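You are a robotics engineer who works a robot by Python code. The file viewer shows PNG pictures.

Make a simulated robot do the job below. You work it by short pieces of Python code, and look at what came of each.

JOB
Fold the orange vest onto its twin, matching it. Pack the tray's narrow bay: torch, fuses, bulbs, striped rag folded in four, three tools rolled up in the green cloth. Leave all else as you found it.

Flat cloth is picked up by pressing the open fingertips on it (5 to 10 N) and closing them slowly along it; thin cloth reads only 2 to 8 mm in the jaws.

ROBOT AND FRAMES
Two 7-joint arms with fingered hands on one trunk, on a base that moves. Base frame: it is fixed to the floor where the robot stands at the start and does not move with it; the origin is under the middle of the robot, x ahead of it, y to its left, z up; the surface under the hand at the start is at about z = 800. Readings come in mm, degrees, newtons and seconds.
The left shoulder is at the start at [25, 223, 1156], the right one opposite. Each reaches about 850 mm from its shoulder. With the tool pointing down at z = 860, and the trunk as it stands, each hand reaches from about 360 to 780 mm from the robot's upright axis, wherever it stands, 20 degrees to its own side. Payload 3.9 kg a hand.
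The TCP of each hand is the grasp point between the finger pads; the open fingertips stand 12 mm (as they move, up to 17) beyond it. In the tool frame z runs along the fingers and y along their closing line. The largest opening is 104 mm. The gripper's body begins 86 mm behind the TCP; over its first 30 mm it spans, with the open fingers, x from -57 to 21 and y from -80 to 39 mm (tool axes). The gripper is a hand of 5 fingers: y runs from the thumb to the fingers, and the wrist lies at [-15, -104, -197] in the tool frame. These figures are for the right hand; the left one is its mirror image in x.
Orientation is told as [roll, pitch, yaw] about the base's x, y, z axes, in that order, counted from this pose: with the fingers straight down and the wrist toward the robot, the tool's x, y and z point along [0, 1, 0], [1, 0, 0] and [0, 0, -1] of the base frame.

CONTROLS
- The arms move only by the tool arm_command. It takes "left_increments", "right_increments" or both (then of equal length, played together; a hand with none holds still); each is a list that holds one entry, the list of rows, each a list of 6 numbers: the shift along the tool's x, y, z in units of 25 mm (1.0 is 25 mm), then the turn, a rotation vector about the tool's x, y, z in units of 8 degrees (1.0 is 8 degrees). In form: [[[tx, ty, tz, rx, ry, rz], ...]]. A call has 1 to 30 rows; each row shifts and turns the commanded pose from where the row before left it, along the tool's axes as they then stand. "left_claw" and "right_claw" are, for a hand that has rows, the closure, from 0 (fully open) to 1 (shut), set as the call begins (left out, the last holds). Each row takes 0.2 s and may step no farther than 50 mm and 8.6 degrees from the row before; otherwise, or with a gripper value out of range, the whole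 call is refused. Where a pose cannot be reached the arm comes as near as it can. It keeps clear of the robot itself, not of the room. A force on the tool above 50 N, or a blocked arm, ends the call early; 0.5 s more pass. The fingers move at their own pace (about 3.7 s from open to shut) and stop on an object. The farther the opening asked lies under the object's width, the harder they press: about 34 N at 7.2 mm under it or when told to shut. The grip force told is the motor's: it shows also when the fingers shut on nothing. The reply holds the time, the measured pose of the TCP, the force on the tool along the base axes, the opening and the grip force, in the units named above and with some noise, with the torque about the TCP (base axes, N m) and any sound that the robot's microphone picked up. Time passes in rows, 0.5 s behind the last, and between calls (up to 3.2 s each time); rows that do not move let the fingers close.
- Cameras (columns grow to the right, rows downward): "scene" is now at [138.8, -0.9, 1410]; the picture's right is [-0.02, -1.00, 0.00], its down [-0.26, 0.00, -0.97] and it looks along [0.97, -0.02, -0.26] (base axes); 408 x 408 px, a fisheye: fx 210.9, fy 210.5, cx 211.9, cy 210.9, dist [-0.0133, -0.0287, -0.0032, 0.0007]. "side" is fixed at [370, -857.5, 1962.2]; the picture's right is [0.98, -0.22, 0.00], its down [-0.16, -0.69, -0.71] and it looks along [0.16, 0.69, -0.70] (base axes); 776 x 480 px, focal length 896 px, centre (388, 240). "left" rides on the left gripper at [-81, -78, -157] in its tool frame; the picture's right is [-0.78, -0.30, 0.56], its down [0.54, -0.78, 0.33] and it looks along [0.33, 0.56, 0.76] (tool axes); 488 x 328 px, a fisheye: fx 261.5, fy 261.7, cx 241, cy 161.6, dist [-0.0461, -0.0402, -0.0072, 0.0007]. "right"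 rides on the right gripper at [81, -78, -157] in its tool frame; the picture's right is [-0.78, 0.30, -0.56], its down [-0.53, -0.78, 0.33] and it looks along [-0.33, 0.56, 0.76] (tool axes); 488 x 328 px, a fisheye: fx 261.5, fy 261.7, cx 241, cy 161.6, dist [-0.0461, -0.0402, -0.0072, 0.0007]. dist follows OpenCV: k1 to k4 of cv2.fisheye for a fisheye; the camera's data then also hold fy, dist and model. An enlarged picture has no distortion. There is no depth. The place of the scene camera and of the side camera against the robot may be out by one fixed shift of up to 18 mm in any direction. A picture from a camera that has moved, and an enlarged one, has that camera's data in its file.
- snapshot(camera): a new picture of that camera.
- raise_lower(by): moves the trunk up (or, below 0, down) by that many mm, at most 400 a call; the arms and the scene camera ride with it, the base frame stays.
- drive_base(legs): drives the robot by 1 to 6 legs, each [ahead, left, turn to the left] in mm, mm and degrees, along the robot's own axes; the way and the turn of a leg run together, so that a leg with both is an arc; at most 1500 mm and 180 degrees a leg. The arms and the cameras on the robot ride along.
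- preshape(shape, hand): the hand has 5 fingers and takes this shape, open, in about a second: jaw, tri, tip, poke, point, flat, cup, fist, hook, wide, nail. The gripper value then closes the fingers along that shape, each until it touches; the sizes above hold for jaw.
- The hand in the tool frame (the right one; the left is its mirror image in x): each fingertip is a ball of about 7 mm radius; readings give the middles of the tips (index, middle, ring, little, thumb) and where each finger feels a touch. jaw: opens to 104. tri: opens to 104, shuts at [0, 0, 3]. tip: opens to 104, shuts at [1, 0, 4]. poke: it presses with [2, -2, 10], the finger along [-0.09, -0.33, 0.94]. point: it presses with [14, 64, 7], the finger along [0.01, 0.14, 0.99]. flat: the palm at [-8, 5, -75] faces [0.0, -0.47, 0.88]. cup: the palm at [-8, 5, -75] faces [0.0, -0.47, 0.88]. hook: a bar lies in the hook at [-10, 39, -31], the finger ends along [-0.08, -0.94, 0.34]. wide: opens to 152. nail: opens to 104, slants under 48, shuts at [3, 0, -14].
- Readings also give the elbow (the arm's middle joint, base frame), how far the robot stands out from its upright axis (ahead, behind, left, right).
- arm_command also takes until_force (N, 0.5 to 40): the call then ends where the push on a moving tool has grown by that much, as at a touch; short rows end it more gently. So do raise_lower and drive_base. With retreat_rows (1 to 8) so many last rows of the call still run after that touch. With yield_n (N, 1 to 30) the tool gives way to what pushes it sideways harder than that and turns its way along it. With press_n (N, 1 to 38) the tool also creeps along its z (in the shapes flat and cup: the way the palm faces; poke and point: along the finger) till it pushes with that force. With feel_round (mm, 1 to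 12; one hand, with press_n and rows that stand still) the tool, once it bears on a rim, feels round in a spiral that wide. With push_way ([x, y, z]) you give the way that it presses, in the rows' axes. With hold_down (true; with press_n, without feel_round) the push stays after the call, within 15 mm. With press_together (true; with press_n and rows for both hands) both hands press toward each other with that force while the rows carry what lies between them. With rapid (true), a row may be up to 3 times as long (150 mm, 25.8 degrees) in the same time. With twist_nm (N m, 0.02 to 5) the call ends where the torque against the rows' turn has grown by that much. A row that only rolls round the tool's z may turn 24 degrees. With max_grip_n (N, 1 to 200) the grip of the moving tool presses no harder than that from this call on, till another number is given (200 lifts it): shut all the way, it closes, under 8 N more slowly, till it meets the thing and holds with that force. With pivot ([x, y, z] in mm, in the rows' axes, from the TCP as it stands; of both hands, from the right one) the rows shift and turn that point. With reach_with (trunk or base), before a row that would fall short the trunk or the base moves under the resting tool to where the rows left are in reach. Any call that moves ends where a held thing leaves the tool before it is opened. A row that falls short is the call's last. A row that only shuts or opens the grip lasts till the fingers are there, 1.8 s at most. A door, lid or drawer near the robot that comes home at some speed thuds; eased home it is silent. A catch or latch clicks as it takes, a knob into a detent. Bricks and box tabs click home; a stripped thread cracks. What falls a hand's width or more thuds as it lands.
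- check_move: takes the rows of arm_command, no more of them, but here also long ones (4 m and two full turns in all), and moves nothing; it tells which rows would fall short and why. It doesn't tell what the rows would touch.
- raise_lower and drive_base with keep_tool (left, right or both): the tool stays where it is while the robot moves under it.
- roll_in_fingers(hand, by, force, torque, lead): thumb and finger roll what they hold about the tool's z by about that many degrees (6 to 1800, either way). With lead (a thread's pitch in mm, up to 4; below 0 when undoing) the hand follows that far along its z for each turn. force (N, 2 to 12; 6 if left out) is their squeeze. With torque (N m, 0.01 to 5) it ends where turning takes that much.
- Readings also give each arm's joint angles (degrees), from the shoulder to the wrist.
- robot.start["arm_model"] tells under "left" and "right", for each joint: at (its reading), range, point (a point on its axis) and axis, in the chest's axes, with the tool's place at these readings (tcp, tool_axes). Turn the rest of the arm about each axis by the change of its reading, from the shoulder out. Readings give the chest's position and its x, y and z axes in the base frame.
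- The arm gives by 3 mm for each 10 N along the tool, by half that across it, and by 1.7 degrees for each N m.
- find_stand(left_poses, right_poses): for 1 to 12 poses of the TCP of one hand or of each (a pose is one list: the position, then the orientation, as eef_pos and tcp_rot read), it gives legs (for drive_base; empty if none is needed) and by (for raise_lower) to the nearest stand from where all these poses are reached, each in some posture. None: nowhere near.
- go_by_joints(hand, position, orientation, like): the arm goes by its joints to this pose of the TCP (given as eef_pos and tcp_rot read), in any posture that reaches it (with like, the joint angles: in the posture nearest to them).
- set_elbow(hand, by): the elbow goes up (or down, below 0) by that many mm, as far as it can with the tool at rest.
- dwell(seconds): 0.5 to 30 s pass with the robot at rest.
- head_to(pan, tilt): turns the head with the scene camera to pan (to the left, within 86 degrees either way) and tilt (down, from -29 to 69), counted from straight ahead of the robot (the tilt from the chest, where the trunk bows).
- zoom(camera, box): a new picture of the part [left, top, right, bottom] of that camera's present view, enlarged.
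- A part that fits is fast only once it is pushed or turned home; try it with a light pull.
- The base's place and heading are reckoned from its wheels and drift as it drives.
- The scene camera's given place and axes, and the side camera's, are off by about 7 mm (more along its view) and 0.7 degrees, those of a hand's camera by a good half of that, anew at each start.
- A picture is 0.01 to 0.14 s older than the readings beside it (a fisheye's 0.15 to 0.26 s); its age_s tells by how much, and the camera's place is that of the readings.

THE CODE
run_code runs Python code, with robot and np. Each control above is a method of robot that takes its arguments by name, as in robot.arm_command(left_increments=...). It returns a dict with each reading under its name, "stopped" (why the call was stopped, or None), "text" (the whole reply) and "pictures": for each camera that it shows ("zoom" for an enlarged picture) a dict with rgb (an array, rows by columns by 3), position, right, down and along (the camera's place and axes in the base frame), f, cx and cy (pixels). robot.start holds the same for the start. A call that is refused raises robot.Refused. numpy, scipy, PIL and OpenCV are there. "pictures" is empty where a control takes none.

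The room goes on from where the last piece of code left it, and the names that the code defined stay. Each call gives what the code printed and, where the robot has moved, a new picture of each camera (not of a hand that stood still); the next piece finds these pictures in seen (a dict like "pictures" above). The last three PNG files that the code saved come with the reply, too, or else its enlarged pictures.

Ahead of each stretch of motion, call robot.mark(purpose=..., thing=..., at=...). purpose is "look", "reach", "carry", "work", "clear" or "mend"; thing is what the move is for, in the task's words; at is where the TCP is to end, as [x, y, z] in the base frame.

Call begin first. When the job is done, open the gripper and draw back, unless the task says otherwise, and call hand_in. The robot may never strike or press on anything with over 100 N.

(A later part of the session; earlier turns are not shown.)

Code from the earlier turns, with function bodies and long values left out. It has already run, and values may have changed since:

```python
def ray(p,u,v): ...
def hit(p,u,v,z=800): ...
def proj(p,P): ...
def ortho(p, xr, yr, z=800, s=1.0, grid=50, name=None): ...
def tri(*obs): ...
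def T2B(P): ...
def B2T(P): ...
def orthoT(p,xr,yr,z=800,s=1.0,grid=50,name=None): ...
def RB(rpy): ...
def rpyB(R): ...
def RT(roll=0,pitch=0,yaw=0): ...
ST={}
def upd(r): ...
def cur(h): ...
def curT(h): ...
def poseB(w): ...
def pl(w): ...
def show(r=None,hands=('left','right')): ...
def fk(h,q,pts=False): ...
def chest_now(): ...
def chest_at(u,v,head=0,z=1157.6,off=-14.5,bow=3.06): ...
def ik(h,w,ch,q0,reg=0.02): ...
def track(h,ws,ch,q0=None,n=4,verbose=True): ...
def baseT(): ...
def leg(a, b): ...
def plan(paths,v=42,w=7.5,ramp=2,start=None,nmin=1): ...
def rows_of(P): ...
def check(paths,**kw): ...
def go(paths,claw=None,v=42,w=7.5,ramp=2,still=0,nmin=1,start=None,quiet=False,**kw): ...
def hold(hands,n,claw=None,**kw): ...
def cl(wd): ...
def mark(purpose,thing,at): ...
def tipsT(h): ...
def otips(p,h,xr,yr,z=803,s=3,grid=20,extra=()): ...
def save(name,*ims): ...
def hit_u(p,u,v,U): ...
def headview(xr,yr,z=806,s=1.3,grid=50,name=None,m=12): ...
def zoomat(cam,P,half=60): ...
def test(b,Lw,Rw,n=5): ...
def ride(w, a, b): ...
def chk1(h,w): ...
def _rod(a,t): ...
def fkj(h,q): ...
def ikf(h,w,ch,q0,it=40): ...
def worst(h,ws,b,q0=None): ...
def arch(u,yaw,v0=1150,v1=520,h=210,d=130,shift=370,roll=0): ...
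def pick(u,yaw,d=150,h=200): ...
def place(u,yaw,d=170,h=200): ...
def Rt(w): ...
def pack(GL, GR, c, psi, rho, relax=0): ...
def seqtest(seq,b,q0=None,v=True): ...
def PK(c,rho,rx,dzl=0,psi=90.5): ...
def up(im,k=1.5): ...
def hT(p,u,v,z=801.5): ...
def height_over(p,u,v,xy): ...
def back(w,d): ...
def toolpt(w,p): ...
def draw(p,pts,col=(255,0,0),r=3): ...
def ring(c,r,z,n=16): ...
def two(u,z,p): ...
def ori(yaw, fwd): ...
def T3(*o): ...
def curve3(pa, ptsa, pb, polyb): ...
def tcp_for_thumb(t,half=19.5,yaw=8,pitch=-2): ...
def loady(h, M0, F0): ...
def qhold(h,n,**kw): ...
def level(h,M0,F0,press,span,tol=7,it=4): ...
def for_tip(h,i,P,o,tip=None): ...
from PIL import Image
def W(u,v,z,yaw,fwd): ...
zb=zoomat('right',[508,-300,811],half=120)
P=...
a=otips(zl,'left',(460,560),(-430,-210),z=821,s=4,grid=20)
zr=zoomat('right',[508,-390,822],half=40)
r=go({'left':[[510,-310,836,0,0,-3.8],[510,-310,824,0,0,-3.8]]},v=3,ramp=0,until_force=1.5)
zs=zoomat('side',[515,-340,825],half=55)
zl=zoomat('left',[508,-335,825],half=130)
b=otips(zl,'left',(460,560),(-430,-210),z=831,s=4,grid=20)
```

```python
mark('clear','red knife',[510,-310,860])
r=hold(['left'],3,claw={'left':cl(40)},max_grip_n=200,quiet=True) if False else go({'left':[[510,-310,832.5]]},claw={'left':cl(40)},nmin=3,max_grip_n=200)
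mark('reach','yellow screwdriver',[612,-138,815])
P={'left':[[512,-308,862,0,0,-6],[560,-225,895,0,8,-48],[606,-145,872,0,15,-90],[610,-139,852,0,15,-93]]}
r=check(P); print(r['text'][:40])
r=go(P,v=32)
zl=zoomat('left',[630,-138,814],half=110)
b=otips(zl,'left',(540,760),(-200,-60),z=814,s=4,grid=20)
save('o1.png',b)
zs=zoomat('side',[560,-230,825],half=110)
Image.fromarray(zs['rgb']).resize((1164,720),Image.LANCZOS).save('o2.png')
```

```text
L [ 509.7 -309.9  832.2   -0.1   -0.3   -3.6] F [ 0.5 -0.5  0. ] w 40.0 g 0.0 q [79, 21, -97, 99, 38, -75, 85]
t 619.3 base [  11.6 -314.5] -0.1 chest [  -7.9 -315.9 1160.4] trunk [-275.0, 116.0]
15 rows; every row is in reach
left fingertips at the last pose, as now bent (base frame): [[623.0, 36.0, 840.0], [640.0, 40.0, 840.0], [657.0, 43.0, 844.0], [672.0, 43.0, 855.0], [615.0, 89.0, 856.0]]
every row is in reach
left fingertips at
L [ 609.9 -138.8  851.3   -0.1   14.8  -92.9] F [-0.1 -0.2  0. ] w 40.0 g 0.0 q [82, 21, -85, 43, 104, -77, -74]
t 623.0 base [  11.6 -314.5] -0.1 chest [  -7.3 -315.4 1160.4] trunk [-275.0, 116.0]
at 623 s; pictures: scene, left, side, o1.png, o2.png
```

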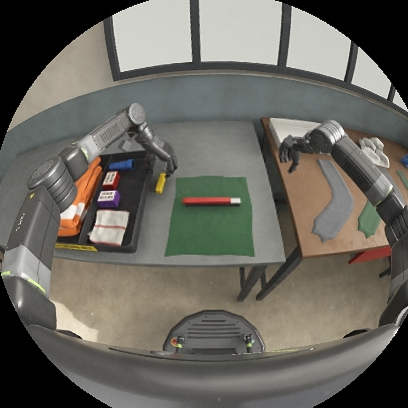

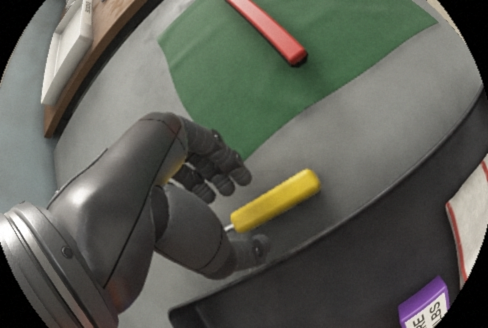

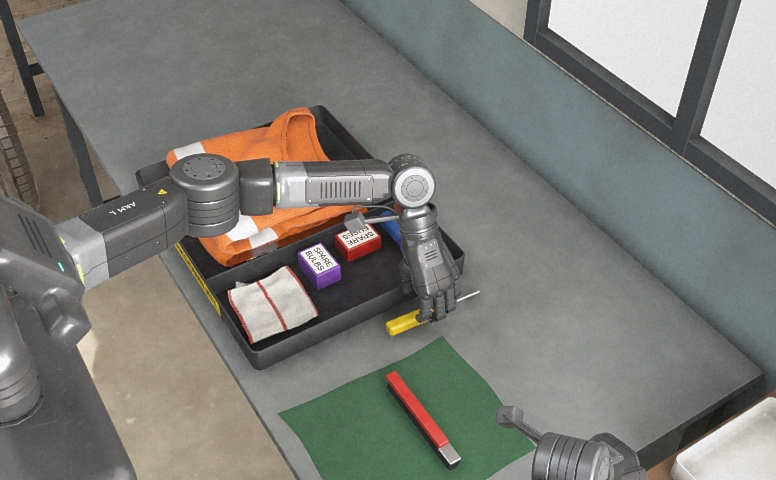

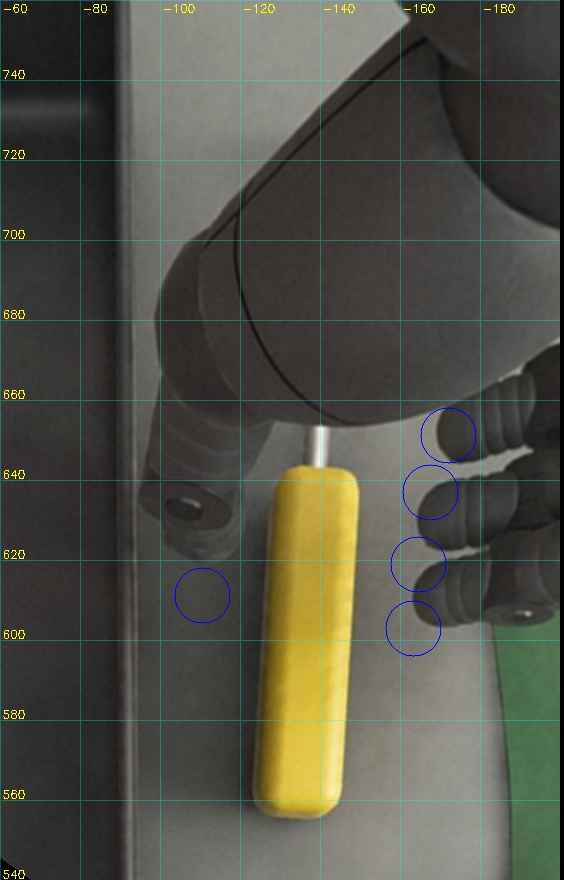

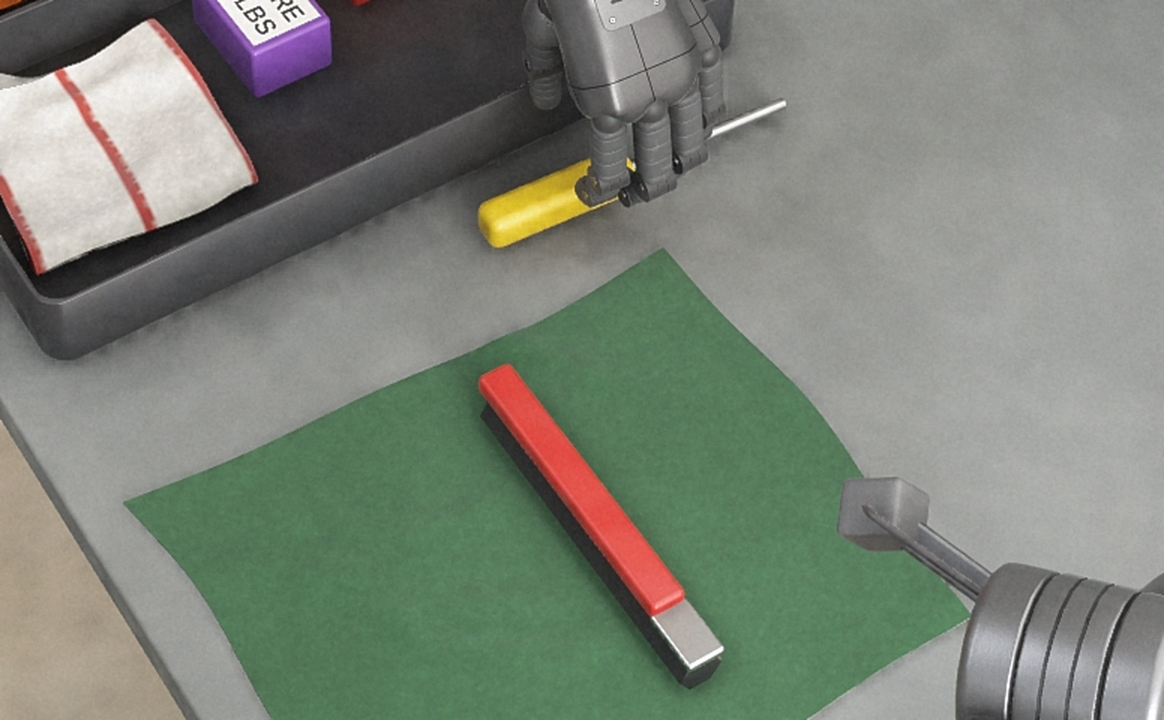

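```python
r=go({'left':[[609,-138.5,830,0,7,-93.3]]},claw={'left':cl(33)},v=12,quiet=True)
r=go({'left':[[609,-138.5,810,0,6,-93.3]]},v=4,ramp=0,until_force=2)
c=curT('left')
r=go({'left':[[c[0],-138,c[2]+1.5]]},claw={'left':1},nmin=5,max_grip_n=20)
print(tipsT('left')); print([l for l in r['text'].split('\n') if 'left_touch' in l])
zl=zoomat('left',[600,-138,814],half=90)
Image.fromarray(zl['rgb']).resize((800,800),Image.LANCZOS).save('o1.png')
```

```text
STOPPED: stopped in row 5 (left hand): the force on the tool changed by as much as was asked; the commanded pose now lies on the row's line, as far along as the tool got
L [ 609.7 -138.4  813.6   -0.3    6.1  -93.5] F [0.3 0.2 0. ] w 32.9 g 0.0 q [77, 20, -79, 34, 108, -76, -85]
t 626.1 base [  11.6 -314.5] -0.1 chest [  -7.1 -315.3 1160.4] trunk [-275.0, 116.0]
L [ 608.7 -139.   815.4   -0.2    6.1  -93.5] F [ 0.4 -0.3 -0.7] w 15.2 g 19.2 q [77, 20, -79, 36, 108, -76, -85]
t 628.8 base [  11.6 -314.5] -0.1 chest [  -7.2 -315.3 1160.4] trunk [-275.0, 116.0]
[[ 603.2 -154.   810. ]
 [ 619.3 -152.3  810. ]
 [ 634.6 -151.3  814.5]
 [ 649.9 -154.7  826.1]
 [ 607.6 -123.6  814.5]]
['left_touch: [[-7.0, 11.5, 4.6], [9.7, 8.8, 3.7], [25.9, 6.5, 1.0], -, [-1.2, -10.0, 2.2]]']
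at 629 s; pictures: scene, left, side, o1.png
```

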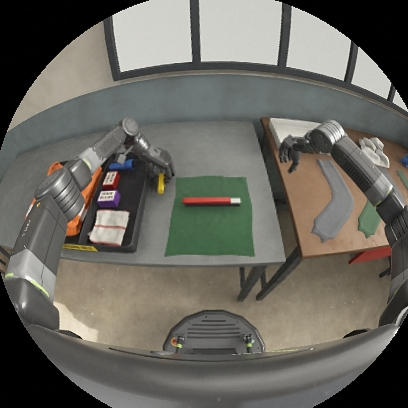

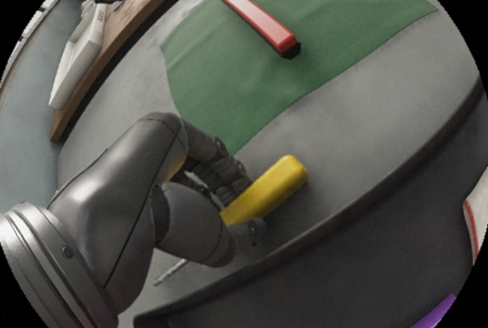

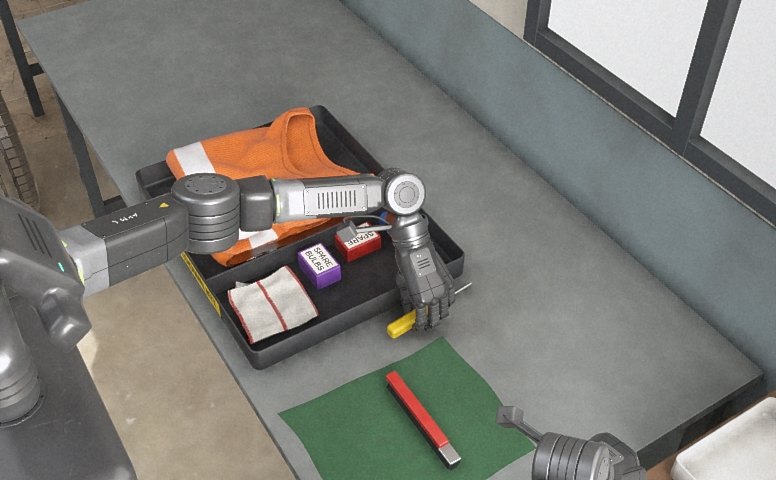

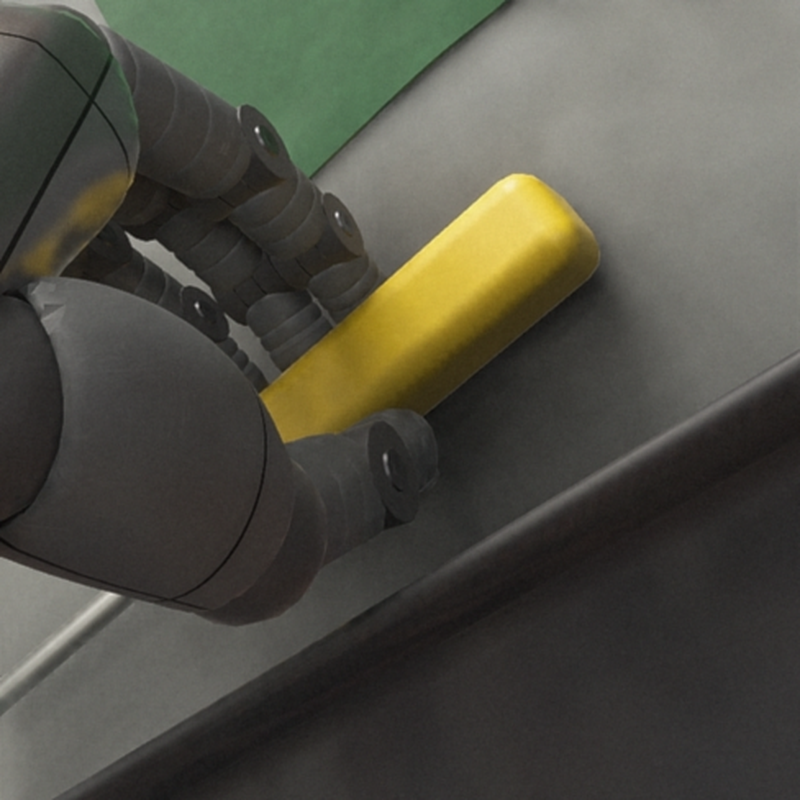

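```python
mark('carry','yellow screwdriver',[553,-347,817])
P={'left':[[609,-143,850,0,8,-93],[590,-240,885,0,12,-55],[562,-340,862,0,14,-12],[556,-347,845,0,14,-9]]}
r=check(P); print(r['text'][:40])
r=go(P,v=32)
zl=zoomat('left',[540,-330,835],half=140)
a=otips(zl,'left',(480,600),(-430,-210),z=843,s=4,grid=20)
zk=zoomat('scene',[540,-320,830],half=42)
b=orthoT(zk,(480,600),(-430,-210),z=843,s=4,grid=20)
save('o1.png',np.vstack([a,b]))
zs=zoomat('side',[540,-320,830],half=70)
Image.fromarray(zs['rgb']).resize((1164,720),Image.LANCZOS).save('o2.png')
```

```text
15 rows; every row is in reach
left fingertips at the last pose, as now bent (base frame): [[653.0, -155.0, 836.0], [648.0, -139.0, 837.0], [644.0, -124.0, 841.0], [645.0, -108.0, 853.0], [623.0, -157.0, 845.0]]
every row is in reach
left fingertips at
L [ 555.9 -346.5  843.8    0.3   13.8   -8.8] F [ 0.3 -0.4 -0.4] w 15.4 g 19.9 q [87, 9, -98, 72, 66, -67, 62]
t 633.0 base [  11.6 -314.5] -0.2 chest [  -7.3 -316.3 1160. ] trunk [-275.0, 116.0]
at 633 s; pictures: scene, left, side, o1.png, o2.png
```

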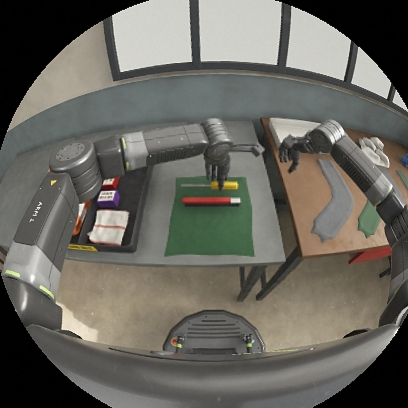

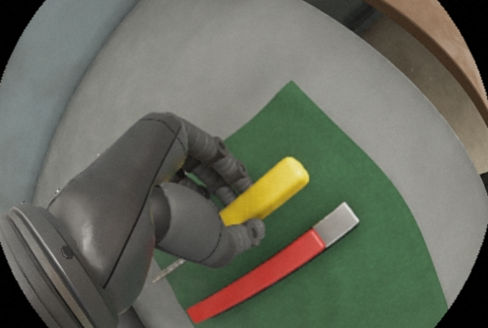

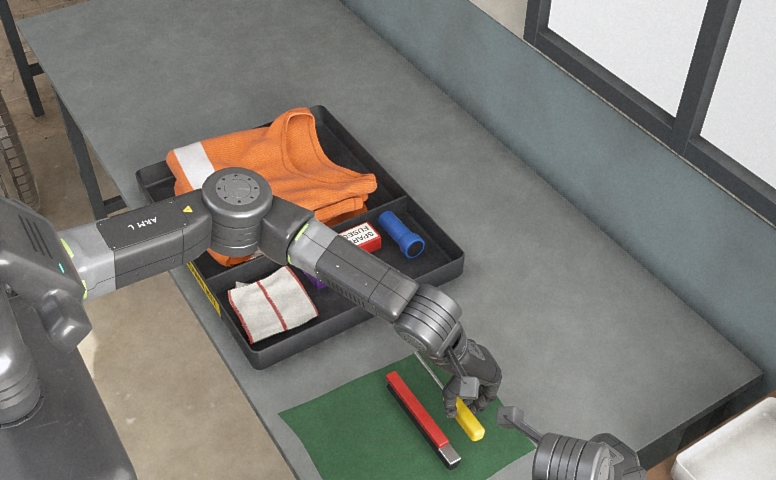

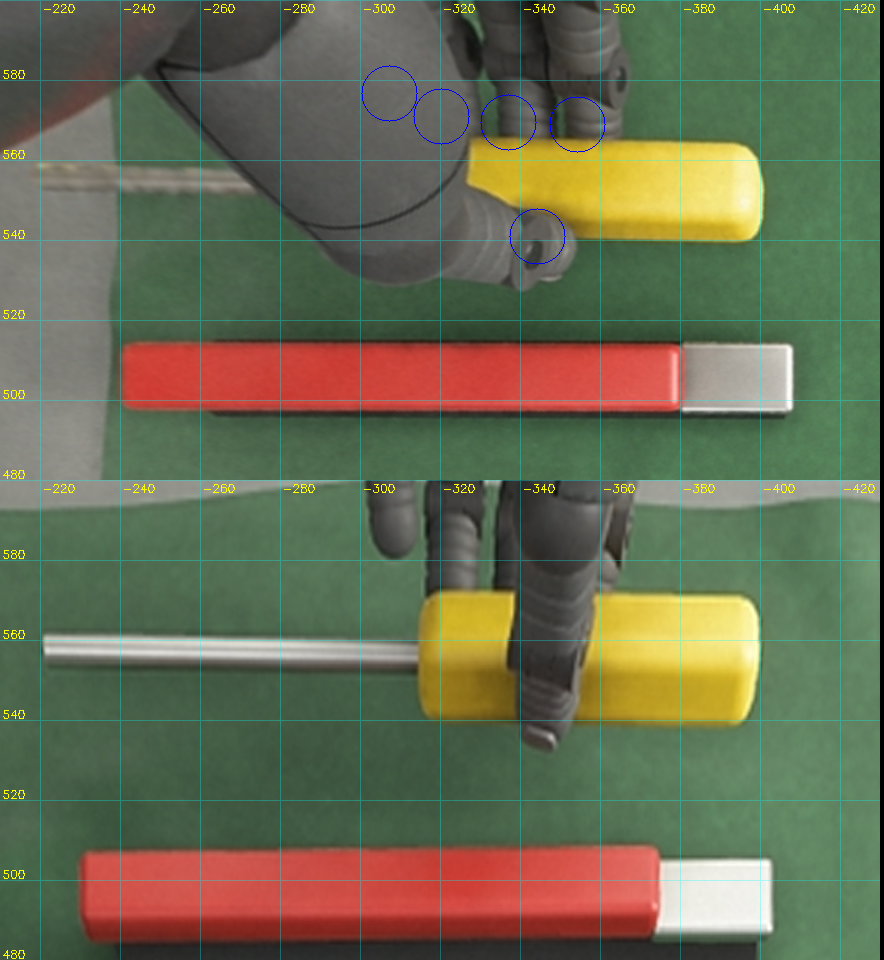

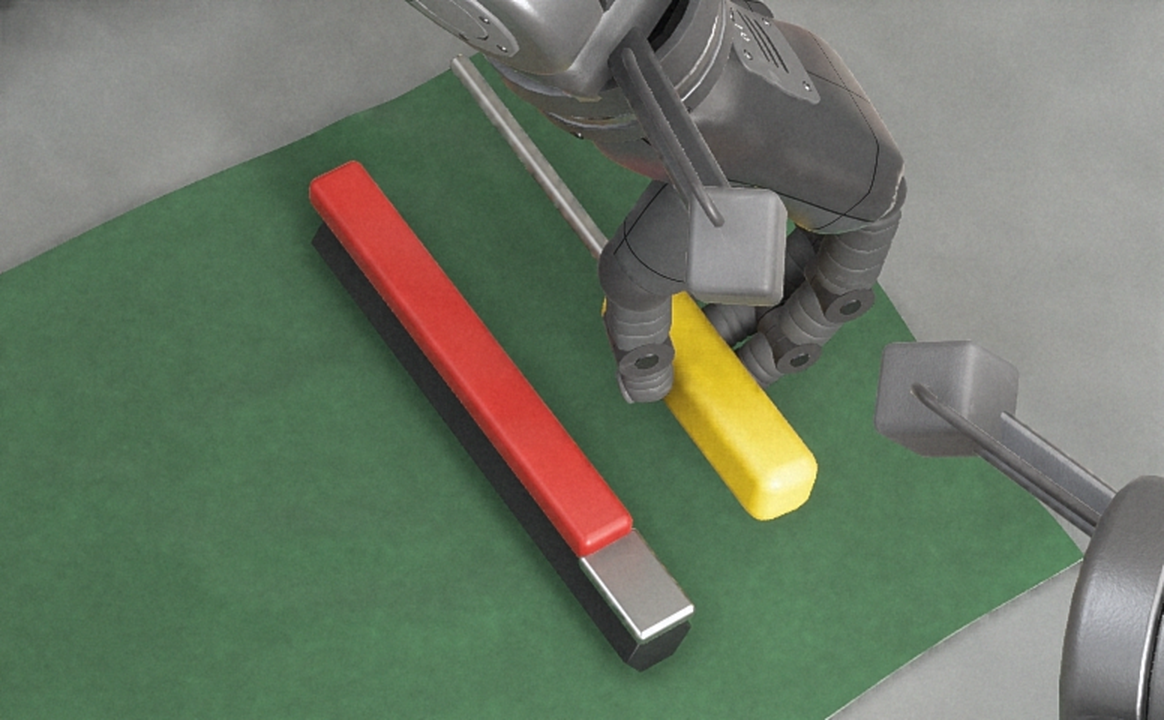

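```python
r=go({'left':[[550.5,-347,828,0,13,-8]]},v=10,quiet=True)
r=go({'left':[[550.5,-347,810]]},v=4,ramp=0,until_force=1.5)
mark('clear','yellow screwdriver',[556,-347,870])
c=curT('left')
r=go({'left':[[c[0]+3,c[1],c[2]+1.5]]},claw={'left':cl(29)},nmin=3,max_grip_n=200)
zl=zoomat('left',[540,-330,820],half=140)
a=otips(zl,'left',(480,600),(-430,-210),z=820,s=4,grid=20)
save('o1.png',a)
zs=zoomat('side',[540,-320,830],half=70)
Image.fromarray(zs['rgb']).resize((1164,720),Image.LANCZOS).save('o2.png')
```

```text
STOPPED: stopped in row 5 (left hand): the force on the tool changed by as much as was asked; the commanded pose now lies on the row's line, as far along as the tool got
L [ 550.6 -346.9  815.6    0.    12.9   -7.9] F [ 0.4 -0.6 -0.4] w 15.9 g 19.9 q [84, 9, -99, 73, 62, -65, 65]
t 635.6 base [  11.6 -314.5] -0.1 chest [  -7.  -316.3 1160. ] trunk [-275.0, 117.0]
L [ 553.  -346.7  816.7    0.    12.9   -7.9] F [-0.2 -0.3 -0.2] w 28.3 g 0.1 q [84, 9, -99, 72, 62, -65, 64]
t 637.2 base [  11.6 -314.5] -0.2 chest [  -7.4 -316.3 1160. ] trunk [-275.0, 117.0]
at 637 s; pictures: scene, left, side, o1.png, o2.png
```

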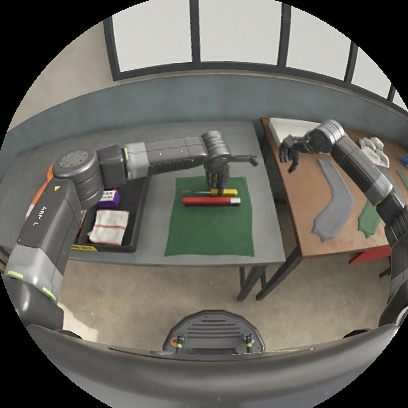

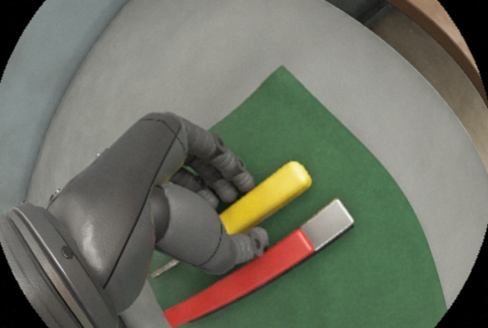

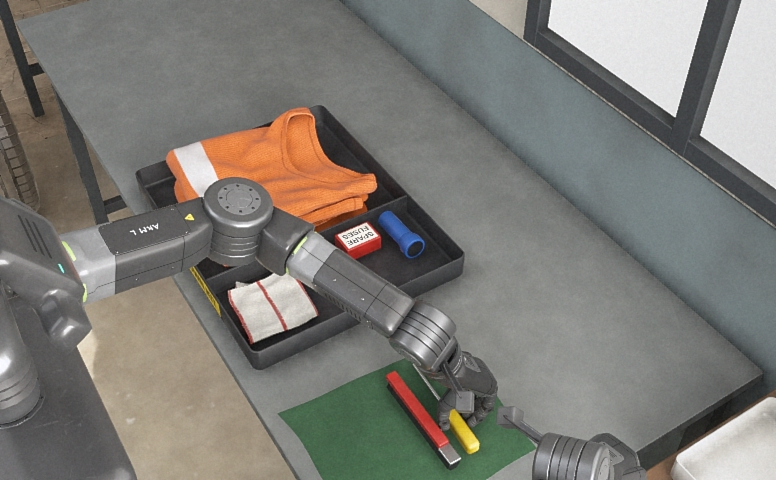

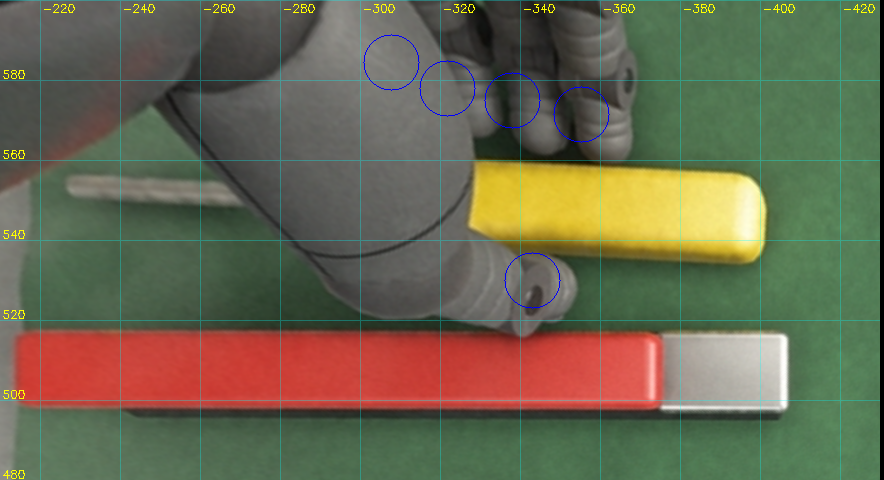

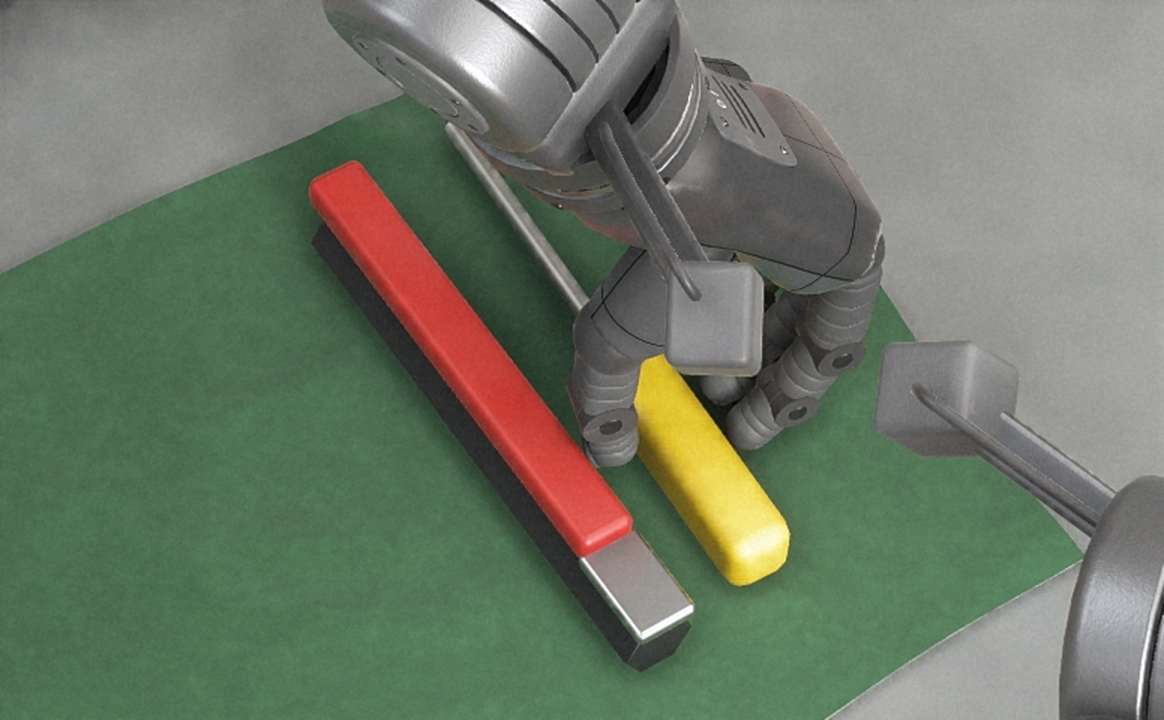

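```python
r=go({'left':[[554,-346.7,850,0,11,-8]]},v=14,quiet=True)
mark('reach','green cloth',[616,-400,813])
P={'left':[[580,-270,872,0,5,-11],[612,-226,855,0,1,-12],[616,-225,832,0,1,-12]],'right':[[608,-500,880,0,0,12],[614,-410,855,0,1,12],[616,-400,832,0,1,12]]}
r=check(P); print(r['text'][:40])
r=go(P,claw={'left':cl(44),'right':cl(44)},v=30)
zl=zoomat('left',[615,-240,803],half=110); zr=zoomat('right',[615,-385,803],half=110)
a=otips(zl,'left',(520,680),(-320,-170),z=802,s=4,grid=20)
b=otips(zr,'right',(520,680),(-455,-305),z=802,s=4,grid=20)
save('o1.png',a,b)
```

```text
7 rows; every row is in reach
left fingertips at the last pose, as now bent (base frame): [[677.0, -22.0, 828.0], [676.0, -5.0, 827.0], [674.0, 12.0, 830.0], [674.0, 27.0, 843.0], [632.0, -21.0, 829.0]]
right fingertips at the last pose, as now bent (base frame): [[730.0, -166.0, 827.0], [738.0, -181.0, 828.0], [748.0, -195.0, 830.0], [757.0, -207.0, 843.0], [689.0, -197.0, 829.0]]
every row is in reach
left fingertips at
L [ 615.6 -224.7  831.6    0.     0.8  -11.8] F [ 0.3 -0.2  0.1] w 43.0 g 0.0 q [84, 27, -99, 79, 54, -51, 57]
R [ 616.1 -400.4  832.     0.     1.1   11.8] F [ 0.5 -0.1  0.3] w 42.8 g 0.1 q [64, 23, -66, 78, 39, -66, 40]
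t 641.8 base [  11.6 -314.5] -0.1 chest [  -7.2 -314.7 1160.4] trunk [-275.0, 117.0]
at 642 s; pictures: scene, right, left, side, o1.png
```

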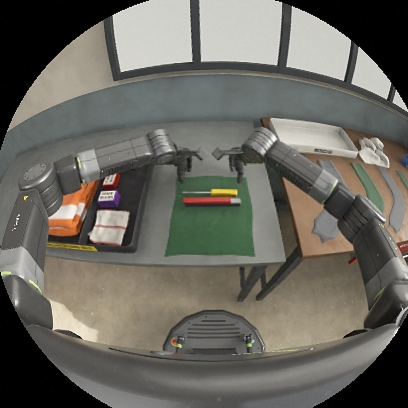

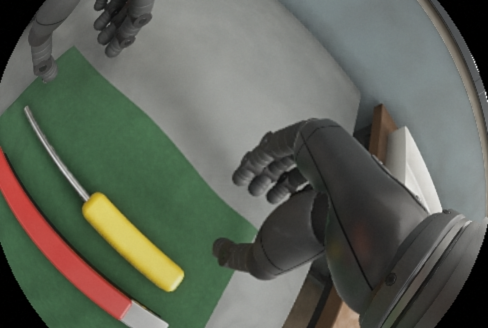

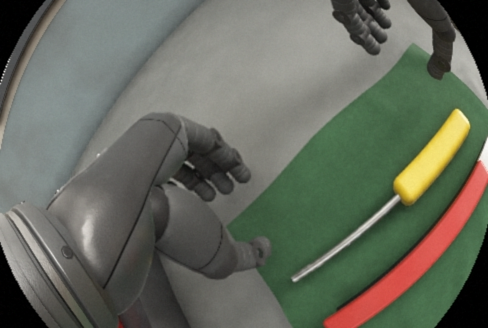

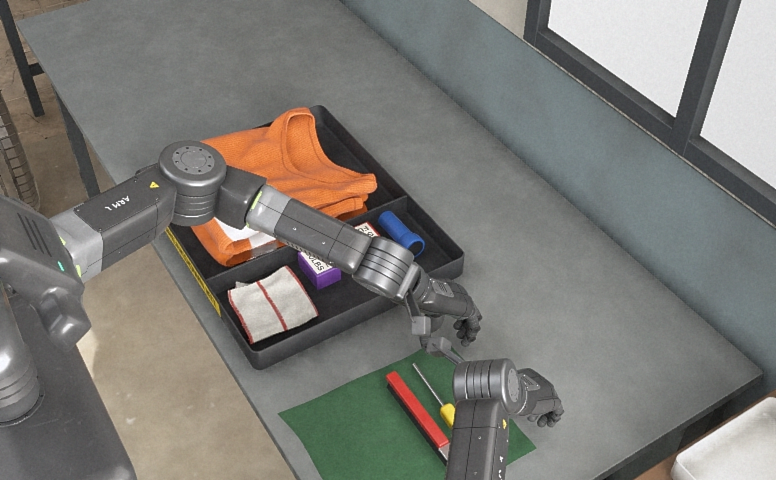

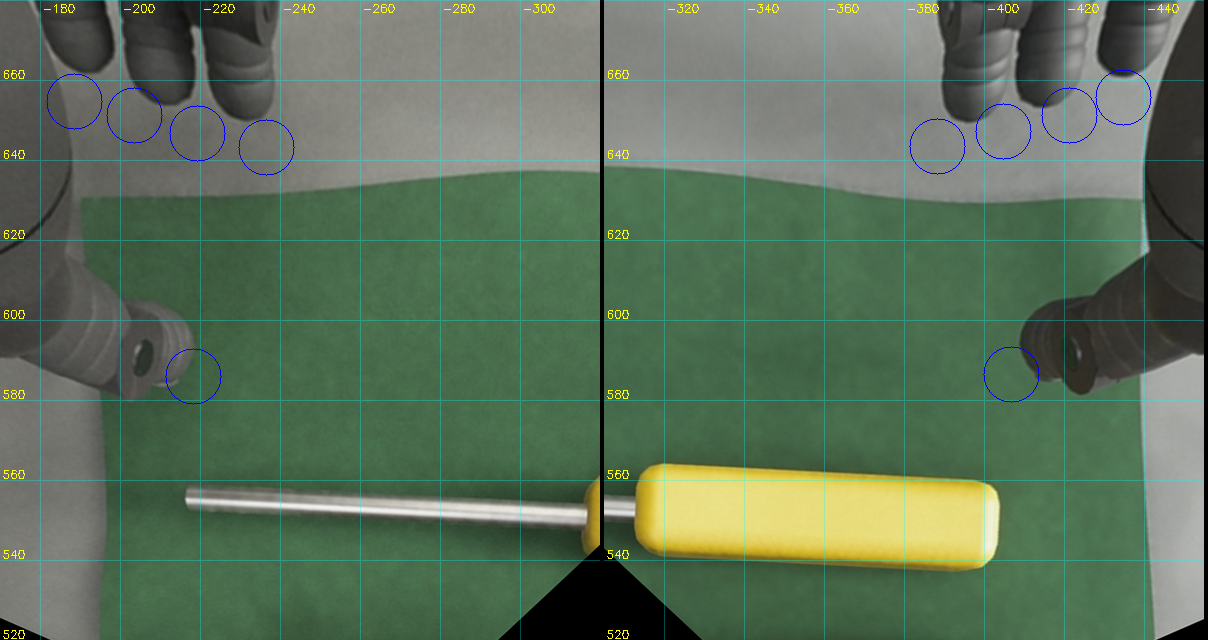

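```python
Z0={h:(np.array(ST[h+'_moment']),np.array(ST[h+'_wrist_force'])) for h in ('left','right')}
r=go({'left':[[615.5,-225,817,0,0.8,-12]],'right':[[614.5,-400,817,0,1,12]]},v=10,quiet=True)
r=hold(['left','right'],5,press_n=9)
for h in ('left','right'): print(h,loady(h,*Z0[h])); print(tipsT(h))
```

```text
L [ 616.7 -226.1  810.8   -0.1    0.4  -11.8] F [-0.5  0.2  9.3] w 44.2 g 0.1 q [81, 26, -99, 76, 52, -49, 57]
R [ 615.2 -400.2  812.2    0.1    0.5   12.1] F [ 0.2 -0.8  9.4] w 44.4 g 0.0 q [62, 22, -66, 76, 38, -63, 40]
t 644.7 base [  11.6 -314.5] -0.2 chest [ -10.  -314.8 1160.5] trunk [-275.0, 117.0]
left (np.float64(8.705223278353484), np.float64(9.194632627264586))
[[ 643.  -237.1  806.6]
 [ 647.8 -220.8  806.8]
 [ 652.2 -204.9  809.9]
 [ 655.7 -189.8  822.7]
 [ 586.5 -219.4  807.9]]
right (np.float64(17.093404097687657), np.float64(9.096447760444326))
[[ 641.3 -388.5  807.5]
 [ 646.4 -404.9  809.3]
 [ 650.4 -421.   811.2]
 [ 654.8 -434.6  824.2]
 [ 585.5 -406.9  809.7]]
at 645 s; pictures: scene, right, left, side
```

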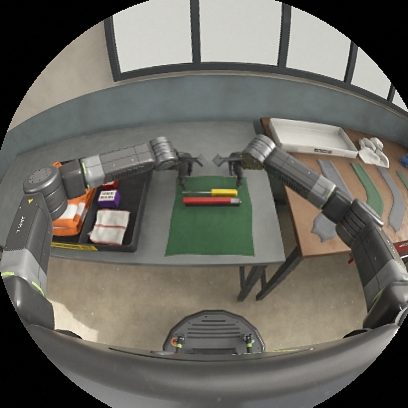

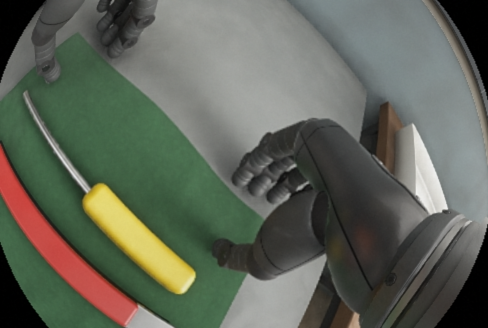

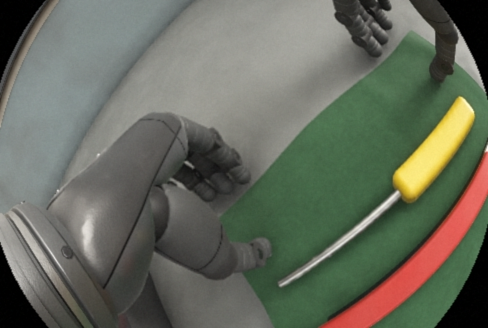

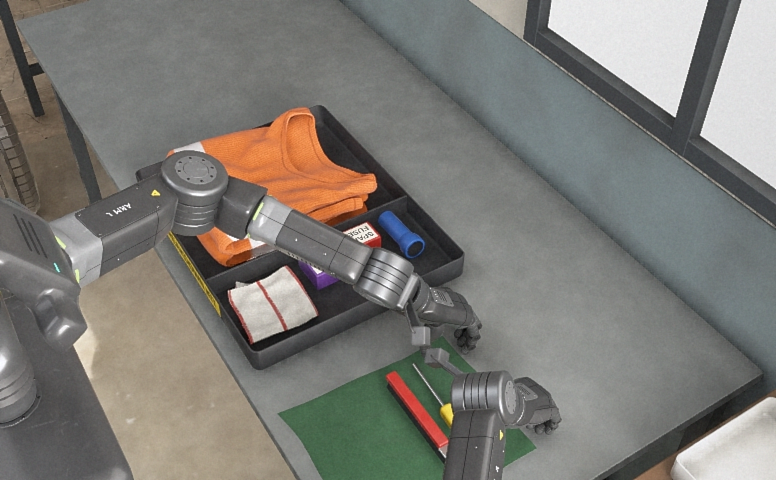

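```python
cL,cR=curT('left'),curT('right')
r=go({'left':[[cL[0],cL[1],cL[2],0,0.1,-12]],'right':[[cR[0],cR[1],cR[2],0,-0.2,12]]},nmin=2,ramp=0,press_n=9,quiet=True)
for h in ('left','right'): print(h,loady(h,*Z0[h]))
cL,cR=curT('left'),curT('right')
r=go({'left':[[cL[0]-7,cL[1]+1.5,cL[2]]],'right':[[cR[0]-7,cR[1]-1.5,cR[2]]]},claw={'left':cl(18),'right':cl(18)},nmin=5,ramp=0,press_n=9)
for h in ('left','right'): print(h,loady(h,*Z0[h]))
zl=zoomat('left',[610,-232,806],half=55); zr=zoomat('right',[610,-393,806],half=55)
save('o1.png',up(zl['rgb'],1.4),up(zr['rgb'],1.4))
zl2=zoomat('right',[610,-228,806],half=36); zr2=zoomat('left',[610,-398,806],half=36)
save('o2.png',up(zl2['rgb'],1.4),up(zr2['rgb'],1.4))
```

```text
left (np.float64(0.1414309607784627), np.float64(8.600825664880144))
right (np.float64(6.195123413499624), np.float64(7.799518542320062))
STOPPED: stopped in row 5 (left hand): the held thing left the tool; the commanded pose is now the measured one
L [ 612.7 -225.6  811.3   -0.5   -0.1  -12.2] F [ 0.3 -0.9  4. ] w 16.1 g 0.1 q [81, 27, -99, 79, 50, -49, 58]
R [ 610.1 -400.8  811.7   -0.1   -0.4   12.1] F [-0.3  1.   2.5] w 8.3 g 11.9 q [61, 23, -66, 79, 36, -64, 41]
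t 647.2 base [  11.6 -314.5] -0.2 chest [  -7.8 -314.7 1160.3] trunk [-275.0, 116.0]
left (np.float64(1.5951424394936877), np.float64(3.893948471102409))
right (np.float64(37.70868923679162), np.float64(2.20588911200352))
at 648 s; pictures: scene, right, left, side, o1.png, o2.png
```

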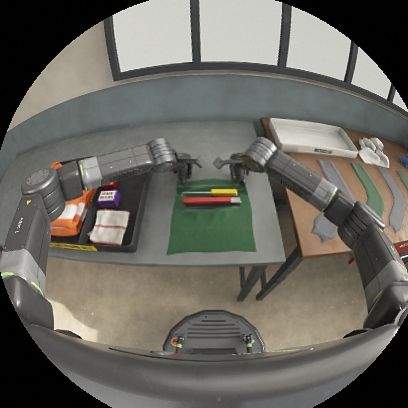

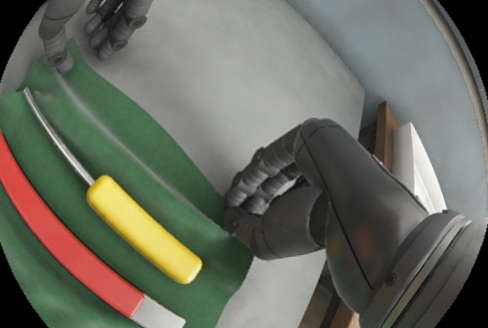

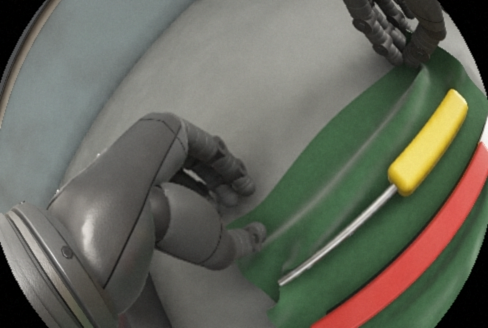

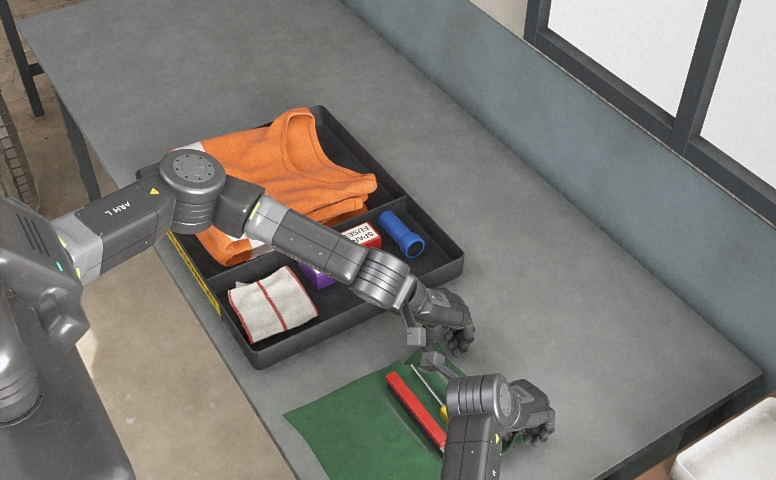

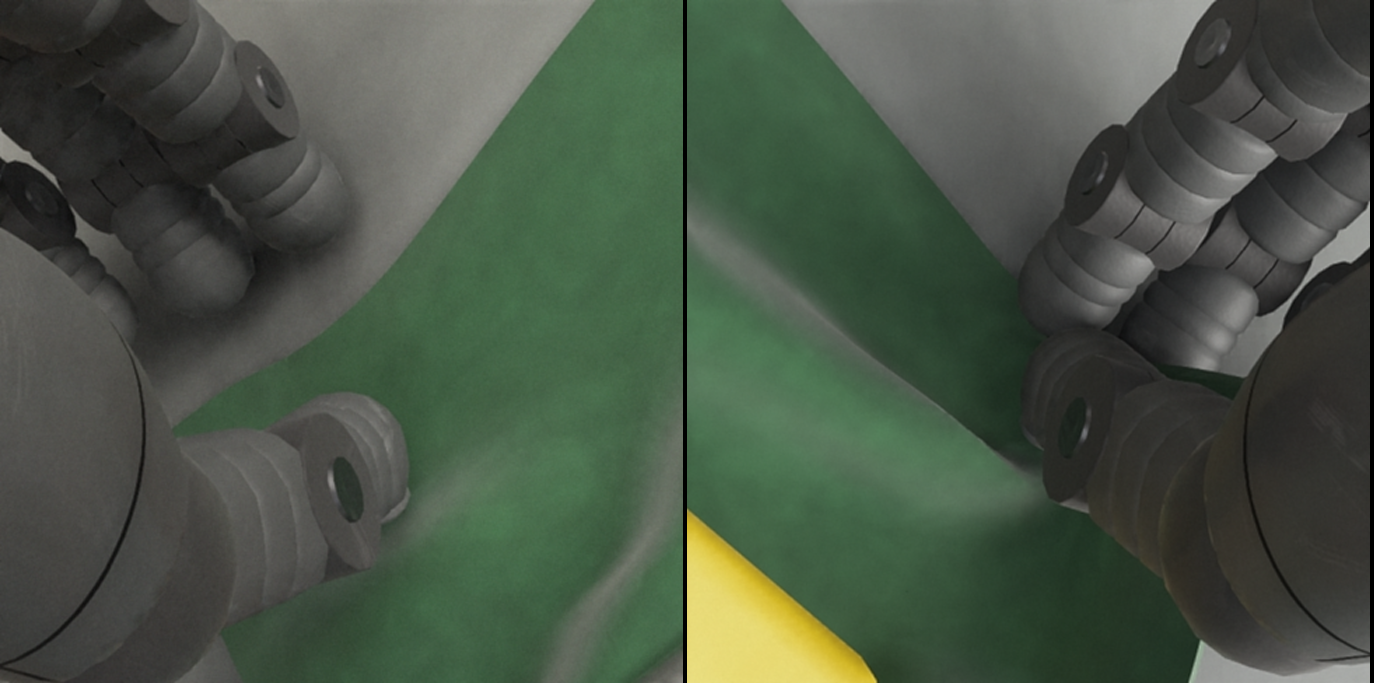

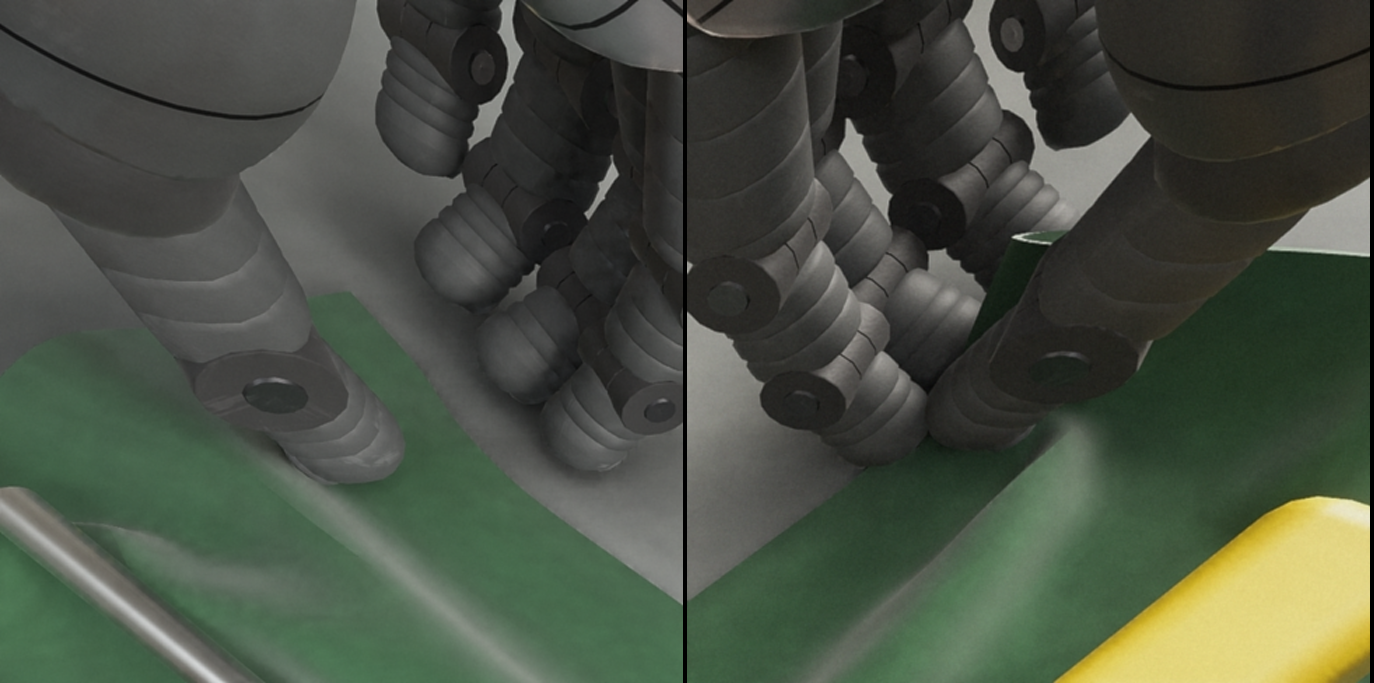

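```python
print(r['text'][:1500])
img,zp=headview((300,700),(-480,-140),z=803,s=2.4,grid=50)
save('o1.png',img)
zs=zoomat('side',[540,-320,815],half=90)
Image.fromarray(zs['rgb']).resize((1164,720),Image.LANCZOS).save('o2.png')
pl_=robot.snapshot(camera='left')['pictures']['left'];pr=robot.snapshot(camera='right')['pictures']['right']
save('o3.png',up(pl_['rgb'],1.5),up(pr['rgb'],1.5))
```

```text
t: 647.2
left_eef_pos: [652.6, -19.5, 811.3]
left_tcp_rot: [-0.5, -0.1, 6.3]
left_wrist_force: [0.6, -0.7, 4.0]
left_moment: [0.01, 0.06, 0.03]
left_gripper_width: 16.1
left_grip_force: 0.1
left_shape: jaw
left_fingertips: [[-6.2, 16.2, 3.9], [11.8, 18.3, 3.5], [27.4, 15.9, 0.0], [43.9, 18.9, -11.3], [-0.1, -16.3, 3.5]]
left_touch: [[-10.6, 16.8, 12.2], -, -, -, -]
left_joint angles: [81.2, 26.7, -99.0, 78.8, 50.3, -49.2, 58.0]
left_elbow: [298.0, 138.0, 1095.0]
right_eef_pos: [705.8, -186.5, 811.7]
right_tcp_rot: [-0.1, -0.4, 30.6]
right_wrist_force: [-0.6, 0.9, 2.5]
right_moment: [-0.03, -0.01, -0.03]
right_gripper_width: 8.3
right_grip_force: 11.9
right_shape: jaw
right_fingertips: [[6.3, 9.1, 2.6], [-10.5, 8.8, 3.4], [-28.0, 5.8, 0.0], [-43.0, 7.6, -12.9], [1.8, 0.1, -1.3]]
right_joint angles: [60.9, 23.3, -66.1, 79.1, 35.8, -63.7, 41.2]
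right_elbow: [486.0, -525.0, 1003.0]
left joints allow a turn about the tool's z of: [80.0, -100.0]
right joints allow a turn about the tool's z of: [100.0, -80.0]
trunk travel left (down, up): [-275.0, 116.0]
robot x, y, heading: [110.8, -294.6, 18.3]
stands out: [670.0, 380.0, 420.0, 420.0]
chest position: [92.5, -300.9, 1160.3]
chest axes: [[0.9484, 0.3127, -0.0521], [-0.3132, 0.9497, 0.0], [0.0494, 0.0164, 0.9986]]
head pan, tilt: [0.1, 52.0]
stopped in row 5 (left hand): the held thing left the tool; the commanded pose is now the measured one
at 648 s; pictures: o1.png, o2.png, o3.png
```

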